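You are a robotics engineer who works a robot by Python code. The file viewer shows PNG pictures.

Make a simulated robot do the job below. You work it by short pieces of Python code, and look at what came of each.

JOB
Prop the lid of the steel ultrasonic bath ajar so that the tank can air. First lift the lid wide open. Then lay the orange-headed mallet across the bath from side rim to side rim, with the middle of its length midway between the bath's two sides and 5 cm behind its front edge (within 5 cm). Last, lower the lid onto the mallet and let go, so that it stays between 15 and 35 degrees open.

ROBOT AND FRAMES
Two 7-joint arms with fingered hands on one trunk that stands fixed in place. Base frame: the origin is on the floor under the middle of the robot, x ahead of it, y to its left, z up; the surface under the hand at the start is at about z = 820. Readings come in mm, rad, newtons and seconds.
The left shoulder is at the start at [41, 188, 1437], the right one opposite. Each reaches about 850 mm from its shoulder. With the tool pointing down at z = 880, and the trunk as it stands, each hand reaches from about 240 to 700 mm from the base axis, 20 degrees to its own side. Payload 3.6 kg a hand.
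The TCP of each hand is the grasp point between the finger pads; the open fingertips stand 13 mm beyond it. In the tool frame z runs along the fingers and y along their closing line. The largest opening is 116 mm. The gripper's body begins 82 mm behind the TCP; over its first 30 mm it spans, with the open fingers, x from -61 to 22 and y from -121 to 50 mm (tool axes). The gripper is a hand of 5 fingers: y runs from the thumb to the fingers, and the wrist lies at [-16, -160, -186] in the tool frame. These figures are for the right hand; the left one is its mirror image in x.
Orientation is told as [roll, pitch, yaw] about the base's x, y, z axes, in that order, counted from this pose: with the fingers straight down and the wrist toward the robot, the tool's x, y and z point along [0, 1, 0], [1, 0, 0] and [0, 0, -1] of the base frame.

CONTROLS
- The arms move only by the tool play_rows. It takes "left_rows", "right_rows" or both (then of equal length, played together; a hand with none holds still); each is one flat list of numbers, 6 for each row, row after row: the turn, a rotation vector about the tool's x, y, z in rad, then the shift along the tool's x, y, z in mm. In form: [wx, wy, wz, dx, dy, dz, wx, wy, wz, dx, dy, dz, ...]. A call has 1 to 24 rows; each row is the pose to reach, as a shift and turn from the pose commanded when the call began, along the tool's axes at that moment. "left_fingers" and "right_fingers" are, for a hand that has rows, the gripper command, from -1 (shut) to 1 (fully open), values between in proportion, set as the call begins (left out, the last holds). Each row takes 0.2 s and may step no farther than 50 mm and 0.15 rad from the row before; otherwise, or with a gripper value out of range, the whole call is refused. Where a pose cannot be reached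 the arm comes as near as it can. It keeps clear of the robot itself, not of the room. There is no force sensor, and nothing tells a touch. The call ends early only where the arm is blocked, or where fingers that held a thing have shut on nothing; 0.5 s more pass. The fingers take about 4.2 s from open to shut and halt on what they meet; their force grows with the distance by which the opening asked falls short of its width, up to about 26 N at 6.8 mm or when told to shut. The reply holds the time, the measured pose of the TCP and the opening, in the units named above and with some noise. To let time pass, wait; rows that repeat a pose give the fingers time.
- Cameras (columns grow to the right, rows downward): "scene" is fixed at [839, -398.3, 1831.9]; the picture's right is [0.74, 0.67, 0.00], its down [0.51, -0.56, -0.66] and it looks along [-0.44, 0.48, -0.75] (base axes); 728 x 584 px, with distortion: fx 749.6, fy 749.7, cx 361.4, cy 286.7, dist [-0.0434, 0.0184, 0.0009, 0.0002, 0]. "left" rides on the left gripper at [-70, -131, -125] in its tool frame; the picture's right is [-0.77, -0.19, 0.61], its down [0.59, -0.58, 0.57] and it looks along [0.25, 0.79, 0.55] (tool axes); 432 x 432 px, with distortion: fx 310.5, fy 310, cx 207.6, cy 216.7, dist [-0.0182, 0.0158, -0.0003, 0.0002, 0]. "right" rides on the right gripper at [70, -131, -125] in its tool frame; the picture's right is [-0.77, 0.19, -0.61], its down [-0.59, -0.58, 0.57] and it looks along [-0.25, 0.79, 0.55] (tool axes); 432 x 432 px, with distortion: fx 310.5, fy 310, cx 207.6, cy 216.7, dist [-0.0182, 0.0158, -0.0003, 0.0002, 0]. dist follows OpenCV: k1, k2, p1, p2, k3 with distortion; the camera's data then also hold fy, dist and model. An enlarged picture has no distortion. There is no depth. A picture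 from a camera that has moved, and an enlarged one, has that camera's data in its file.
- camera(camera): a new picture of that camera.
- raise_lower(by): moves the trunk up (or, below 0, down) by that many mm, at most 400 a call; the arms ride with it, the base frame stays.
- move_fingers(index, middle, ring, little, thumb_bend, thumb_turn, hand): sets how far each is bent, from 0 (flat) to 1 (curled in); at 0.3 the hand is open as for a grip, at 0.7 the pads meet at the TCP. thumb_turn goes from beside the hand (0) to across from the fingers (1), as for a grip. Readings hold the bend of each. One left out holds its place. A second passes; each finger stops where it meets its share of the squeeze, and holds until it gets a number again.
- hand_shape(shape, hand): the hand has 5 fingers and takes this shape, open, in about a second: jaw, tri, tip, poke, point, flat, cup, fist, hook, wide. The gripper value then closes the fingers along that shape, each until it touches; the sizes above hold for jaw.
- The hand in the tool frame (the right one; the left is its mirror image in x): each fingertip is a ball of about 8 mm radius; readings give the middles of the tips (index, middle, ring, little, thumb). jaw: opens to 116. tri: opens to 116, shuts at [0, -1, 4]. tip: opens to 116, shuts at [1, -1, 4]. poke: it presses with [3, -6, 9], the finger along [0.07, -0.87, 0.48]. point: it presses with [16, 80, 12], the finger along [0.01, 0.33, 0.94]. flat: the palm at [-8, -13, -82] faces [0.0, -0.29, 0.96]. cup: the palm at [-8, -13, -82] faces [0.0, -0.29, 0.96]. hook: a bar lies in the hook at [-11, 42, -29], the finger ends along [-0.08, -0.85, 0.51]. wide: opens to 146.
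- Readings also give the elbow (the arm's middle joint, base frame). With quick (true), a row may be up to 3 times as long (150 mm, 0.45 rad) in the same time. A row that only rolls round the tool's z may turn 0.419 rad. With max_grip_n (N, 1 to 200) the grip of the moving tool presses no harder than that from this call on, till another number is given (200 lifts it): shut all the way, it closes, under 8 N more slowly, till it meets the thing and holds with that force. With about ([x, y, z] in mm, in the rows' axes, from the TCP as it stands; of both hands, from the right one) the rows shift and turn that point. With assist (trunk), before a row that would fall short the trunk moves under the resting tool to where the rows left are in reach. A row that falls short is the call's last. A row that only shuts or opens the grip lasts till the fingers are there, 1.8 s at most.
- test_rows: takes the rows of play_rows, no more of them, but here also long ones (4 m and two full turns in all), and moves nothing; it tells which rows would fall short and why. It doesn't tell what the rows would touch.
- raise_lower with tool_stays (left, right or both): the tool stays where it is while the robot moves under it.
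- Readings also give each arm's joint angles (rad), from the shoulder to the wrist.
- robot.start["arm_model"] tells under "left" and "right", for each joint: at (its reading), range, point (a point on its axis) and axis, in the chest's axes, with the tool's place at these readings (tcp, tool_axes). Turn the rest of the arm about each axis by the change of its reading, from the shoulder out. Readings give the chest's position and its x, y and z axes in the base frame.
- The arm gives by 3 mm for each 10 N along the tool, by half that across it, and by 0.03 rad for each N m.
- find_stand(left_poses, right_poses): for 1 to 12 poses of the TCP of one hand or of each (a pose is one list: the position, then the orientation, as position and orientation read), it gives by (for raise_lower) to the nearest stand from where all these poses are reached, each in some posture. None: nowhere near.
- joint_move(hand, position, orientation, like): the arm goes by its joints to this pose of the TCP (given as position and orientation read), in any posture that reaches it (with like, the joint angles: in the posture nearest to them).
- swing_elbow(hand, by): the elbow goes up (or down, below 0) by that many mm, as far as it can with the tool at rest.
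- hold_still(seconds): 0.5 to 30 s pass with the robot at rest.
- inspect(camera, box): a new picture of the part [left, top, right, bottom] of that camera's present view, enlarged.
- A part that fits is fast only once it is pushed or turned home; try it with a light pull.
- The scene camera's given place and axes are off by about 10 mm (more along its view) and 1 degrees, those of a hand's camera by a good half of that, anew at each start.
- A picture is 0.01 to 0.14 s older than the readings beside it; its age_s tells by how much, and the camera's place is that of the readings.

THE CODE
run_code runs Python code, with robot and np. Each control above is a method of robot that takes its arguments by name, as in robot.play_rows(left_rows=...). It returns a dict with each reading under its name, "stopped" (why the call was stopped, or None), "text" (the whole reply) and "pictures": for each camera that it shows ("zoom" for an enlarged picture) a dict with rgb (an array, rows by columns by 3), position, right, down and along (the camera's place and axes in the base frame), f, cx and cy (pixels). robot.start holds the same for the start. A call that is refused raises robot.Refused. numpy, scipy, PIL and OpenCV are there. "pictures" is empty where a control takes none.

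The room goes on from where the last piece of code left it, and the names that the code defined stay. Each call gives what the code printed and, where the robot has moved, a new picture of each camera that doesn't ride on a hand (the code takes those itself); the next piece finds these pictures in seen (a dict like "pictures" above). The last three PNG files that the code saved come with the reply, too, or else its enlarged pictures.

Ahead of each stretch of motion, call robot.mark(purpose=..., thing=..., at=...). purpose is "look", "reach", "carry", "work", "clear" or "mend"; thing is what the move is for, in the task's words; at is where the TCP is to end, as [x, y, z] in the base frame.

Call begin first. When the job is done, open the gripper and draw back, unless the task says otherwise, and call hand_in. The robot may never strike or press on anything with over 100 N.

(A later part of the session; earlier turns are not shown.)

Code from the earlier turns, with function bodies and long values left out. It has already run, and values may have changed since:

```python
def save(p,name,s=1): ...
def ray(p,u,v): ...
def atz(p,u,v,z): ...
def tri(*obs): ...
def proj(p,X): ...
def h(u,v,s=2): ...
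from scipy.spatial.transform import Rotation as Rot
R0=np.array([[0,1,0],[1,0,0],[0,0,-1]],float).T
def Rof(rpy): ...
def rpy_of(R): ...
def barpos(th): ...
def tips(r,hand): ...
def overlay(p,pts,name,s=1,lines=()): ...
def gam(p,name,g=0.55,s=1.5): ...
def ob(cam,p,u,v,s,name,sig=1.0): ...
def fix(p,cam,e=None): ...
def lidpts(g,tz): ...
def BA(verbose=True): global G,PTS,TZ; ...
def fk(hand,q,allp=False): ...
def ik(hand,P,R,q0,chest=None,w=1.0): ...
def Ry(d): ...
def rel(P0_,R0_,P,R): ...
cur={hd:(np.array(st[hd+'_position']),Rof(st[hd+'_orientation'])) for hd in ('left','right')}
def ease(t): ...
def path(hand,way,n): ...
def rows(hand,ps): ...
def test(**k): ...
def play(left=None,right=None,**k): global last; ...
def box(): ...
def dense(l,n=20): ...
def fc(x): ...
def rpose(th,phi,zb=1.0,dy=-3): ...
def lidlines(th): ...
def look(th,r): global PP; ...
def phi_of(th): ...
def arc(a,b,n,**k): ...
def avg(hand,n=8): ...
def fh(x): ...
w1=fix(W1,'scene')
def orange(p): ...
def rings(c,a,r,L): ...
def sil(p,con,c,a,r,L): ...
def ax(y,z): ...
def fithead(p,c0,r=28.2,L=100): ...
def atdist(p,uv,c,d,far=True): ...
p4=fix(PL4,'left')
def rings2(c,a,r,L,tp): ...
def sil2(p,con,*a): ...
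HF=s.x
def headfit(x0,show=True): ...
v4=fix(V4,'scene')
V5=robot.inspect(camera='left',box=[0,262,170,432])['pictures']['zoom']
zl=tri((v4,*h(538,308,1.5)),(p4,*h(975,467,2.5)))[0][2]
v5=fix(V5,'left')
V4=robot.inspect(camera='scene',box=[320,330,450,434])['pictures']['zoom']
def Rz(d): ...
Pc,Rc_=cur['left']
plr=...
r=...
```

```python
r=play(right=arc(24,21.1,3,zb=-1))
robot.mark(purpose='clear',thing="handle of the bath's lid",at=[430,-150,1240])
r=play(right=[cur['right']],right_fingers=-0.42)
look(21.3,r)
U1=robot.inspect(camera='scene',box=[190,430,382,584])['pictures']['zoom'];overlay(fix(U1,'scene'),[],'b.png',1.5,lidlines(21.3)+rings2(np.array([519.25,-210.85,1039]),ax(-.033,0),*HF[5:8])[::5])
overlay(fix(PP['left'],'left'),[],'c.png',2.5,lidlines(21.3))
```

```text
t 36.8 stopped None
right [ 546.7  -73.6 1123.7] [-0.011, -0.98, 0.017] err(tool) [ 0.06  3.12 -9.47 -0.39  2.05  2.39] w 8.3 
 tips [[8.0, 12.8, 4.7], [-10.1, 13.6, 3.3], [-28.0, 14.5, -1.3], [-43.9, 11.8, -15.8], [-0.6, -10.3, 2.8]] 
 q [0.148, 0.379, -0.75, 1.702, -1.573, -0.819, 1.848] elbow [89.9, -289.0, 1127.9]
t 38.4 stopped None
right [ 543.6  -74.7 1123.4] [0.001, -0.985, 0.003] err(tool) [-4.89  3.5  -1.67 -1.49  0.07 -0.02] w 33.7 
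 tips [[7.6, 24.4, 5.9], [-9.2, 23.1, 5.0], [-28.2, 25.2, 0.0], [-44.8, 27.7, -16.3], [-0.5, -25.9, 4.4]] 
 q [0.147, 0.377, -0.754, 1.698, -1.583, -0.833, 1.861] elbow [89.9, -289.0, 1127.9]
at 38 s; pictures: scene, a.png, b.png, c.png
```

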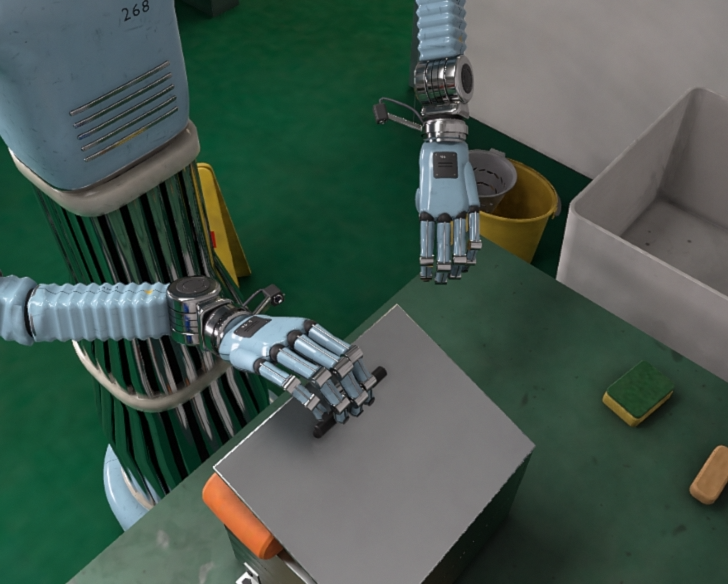

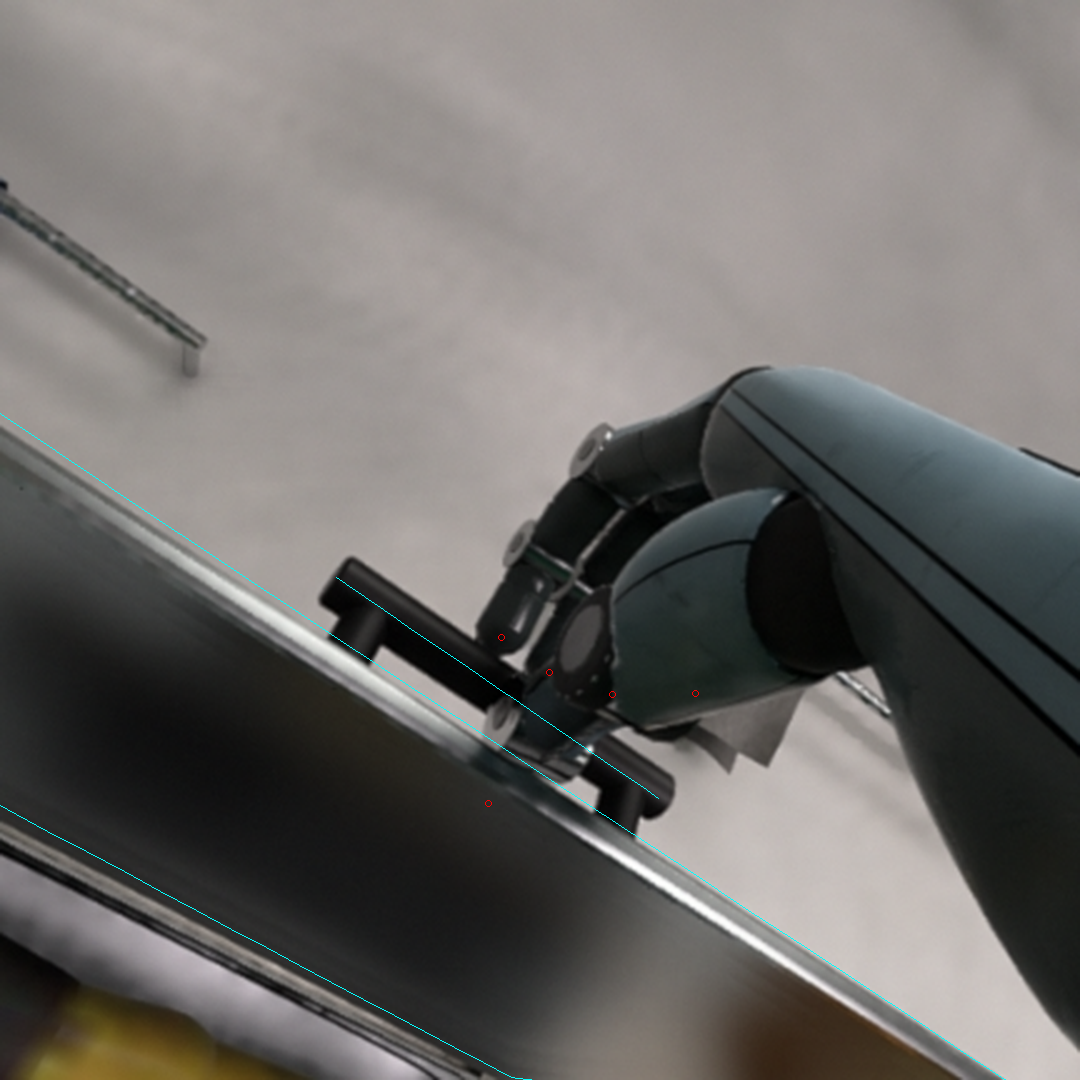

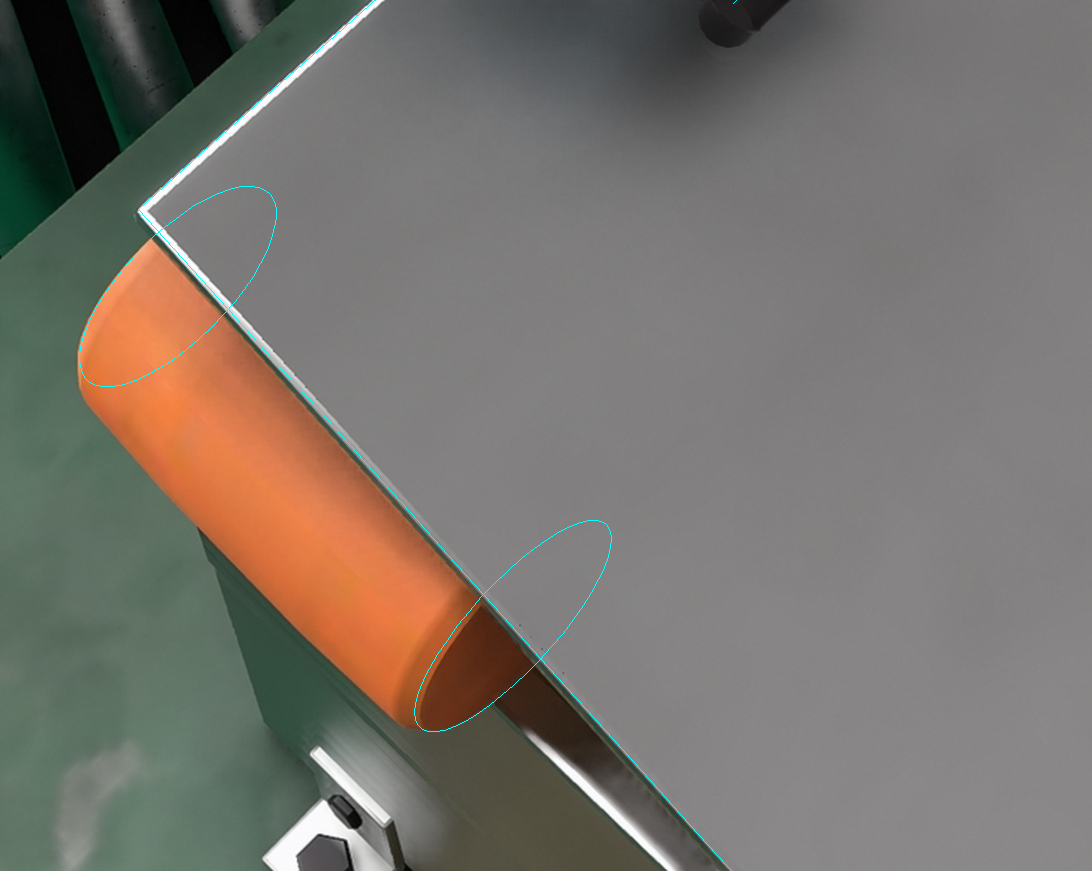

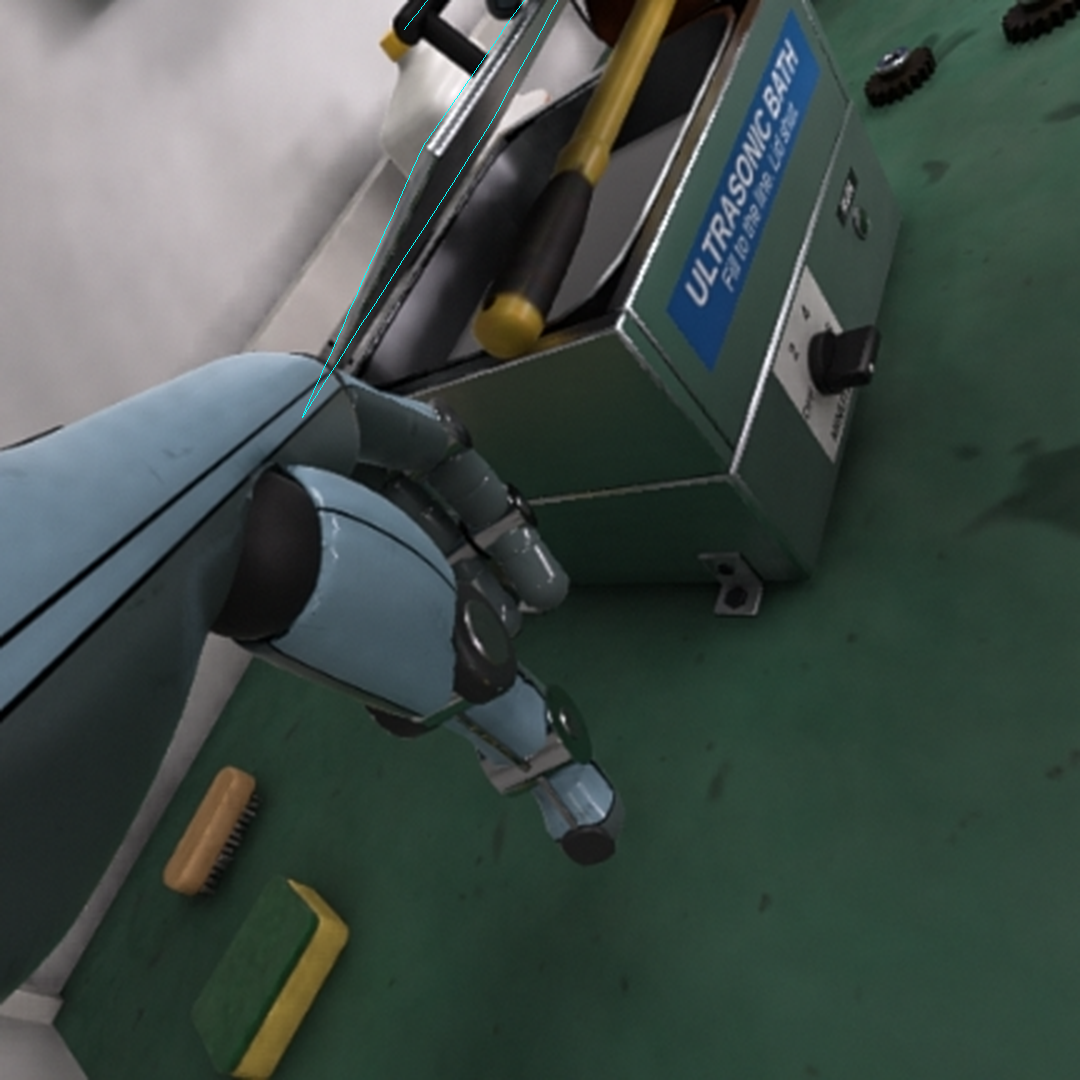

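```python
Pc,Rc_=cur['right']
Pe=np.array([440,-190,1240.])
robot.mark(purpose='clear',thing="handle of the bath's lid",at=[float(v) for v in Pe])
p1=[(Pc-d*Rc_[:,2]+u*Rc_[:,1],Rc_) for d,u in ((12,0),(35,4),(62,18))]
print(test(right=p1+[(Pe,Ry(-45)@R0)]).split('\n')[0])
r=play(right=p1)
if not r['stopped']:
    r=play(right=path('right',[(Pe,Ry(-45)@R0)],8),right_fingers=0.6)
F1=fix(robot.inspect(camera='scene',box=[190,290,556,584])['pictures']['zoom'],'scene')
overlay(F1,[],'a.png',1.5,lidlines(21.2)+rings2(np.array([519.25,-210.85,1039]),ax(-.033,0),*HF[5:8])[::5])
F2=fix(robot.inspect(camera='left',box=[130,0,380,250])['pictures']['zoom'],'left');overlay(F2,[],'b.png',2.5,lidlines(21.2))
```

```text
every row is in reach
t 39.5 stopped None
right [ 501.5  -76.4 1172.8] [-0.004, -0.979, 0.002] err(tool) [ 1.11 -2.34 -1.12 -3.19 -0.35 -0.5 ] w 33.5 
 tips [[7.6, 24.4, 5.9], [-9.2, 23.1, 5.0], [-28.2, 25.2, 0.0], [-44.8, 27.7, -16.3], [-0.5, -25.9, 4.4]] 
 q [0.035, 0.407, -0.726, 1.981, -1.452, -0.81, 1.606] elbow [51.6, -298.6, 1130.8]
t 41.4 stopped None
right [ 439.1 -191.2 1239.7] [0.001, -0.785, 0.004] err(tool) [ 0.4   3.83 -2.83 -1.2  -0.85 -0.42] w 94.6 
 tips [[7.6, 55.5, 4.7], [-10.0, 54.5, 3.8], [-28.0, 54.0, -0.9], [-44.5, 56.4, -15.8], [0.6, -55.0, 4.4]] 
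 q [-0.199, 0.75, -0.389, 2.51, -0.717, -0.822, 1.178] elbow [-12.6, -395.0, 1187.0]
at 41 s; pictures: scene, a.png, b.png
```

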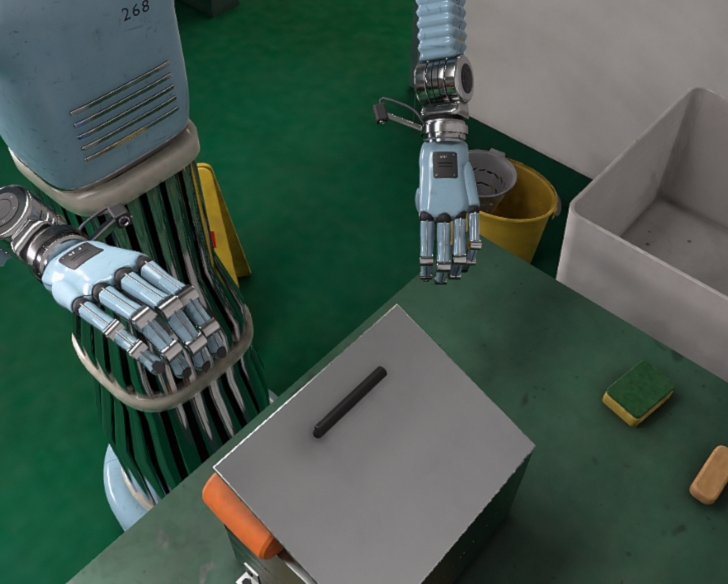

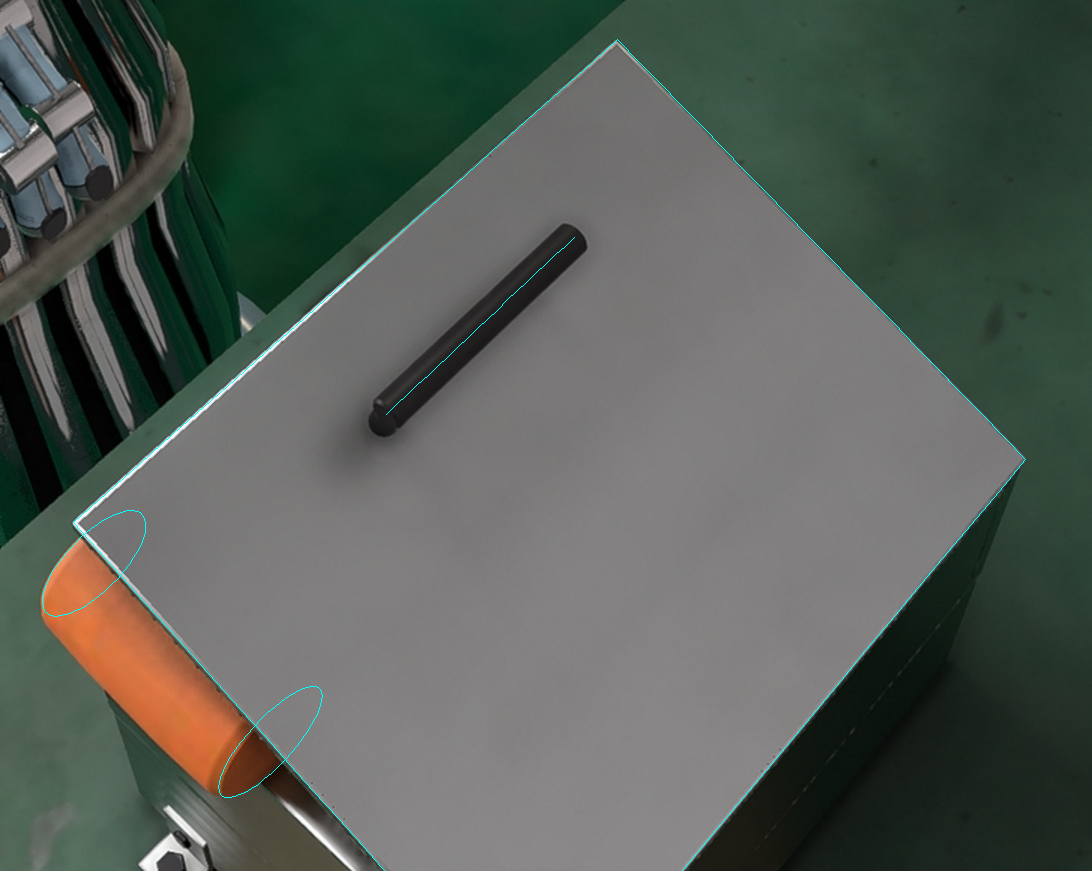

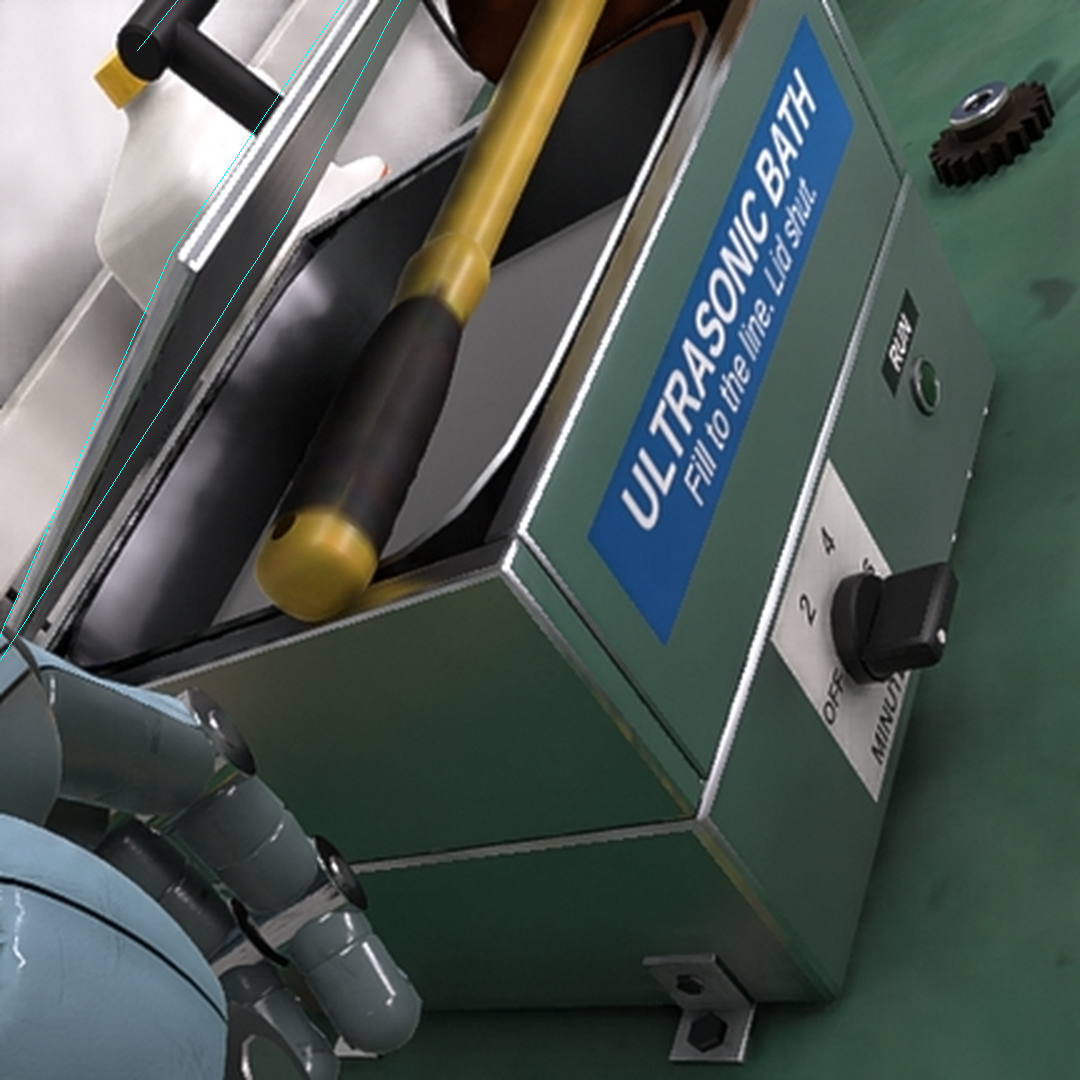

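Request:
hand_in()

```text
Handed in.
```

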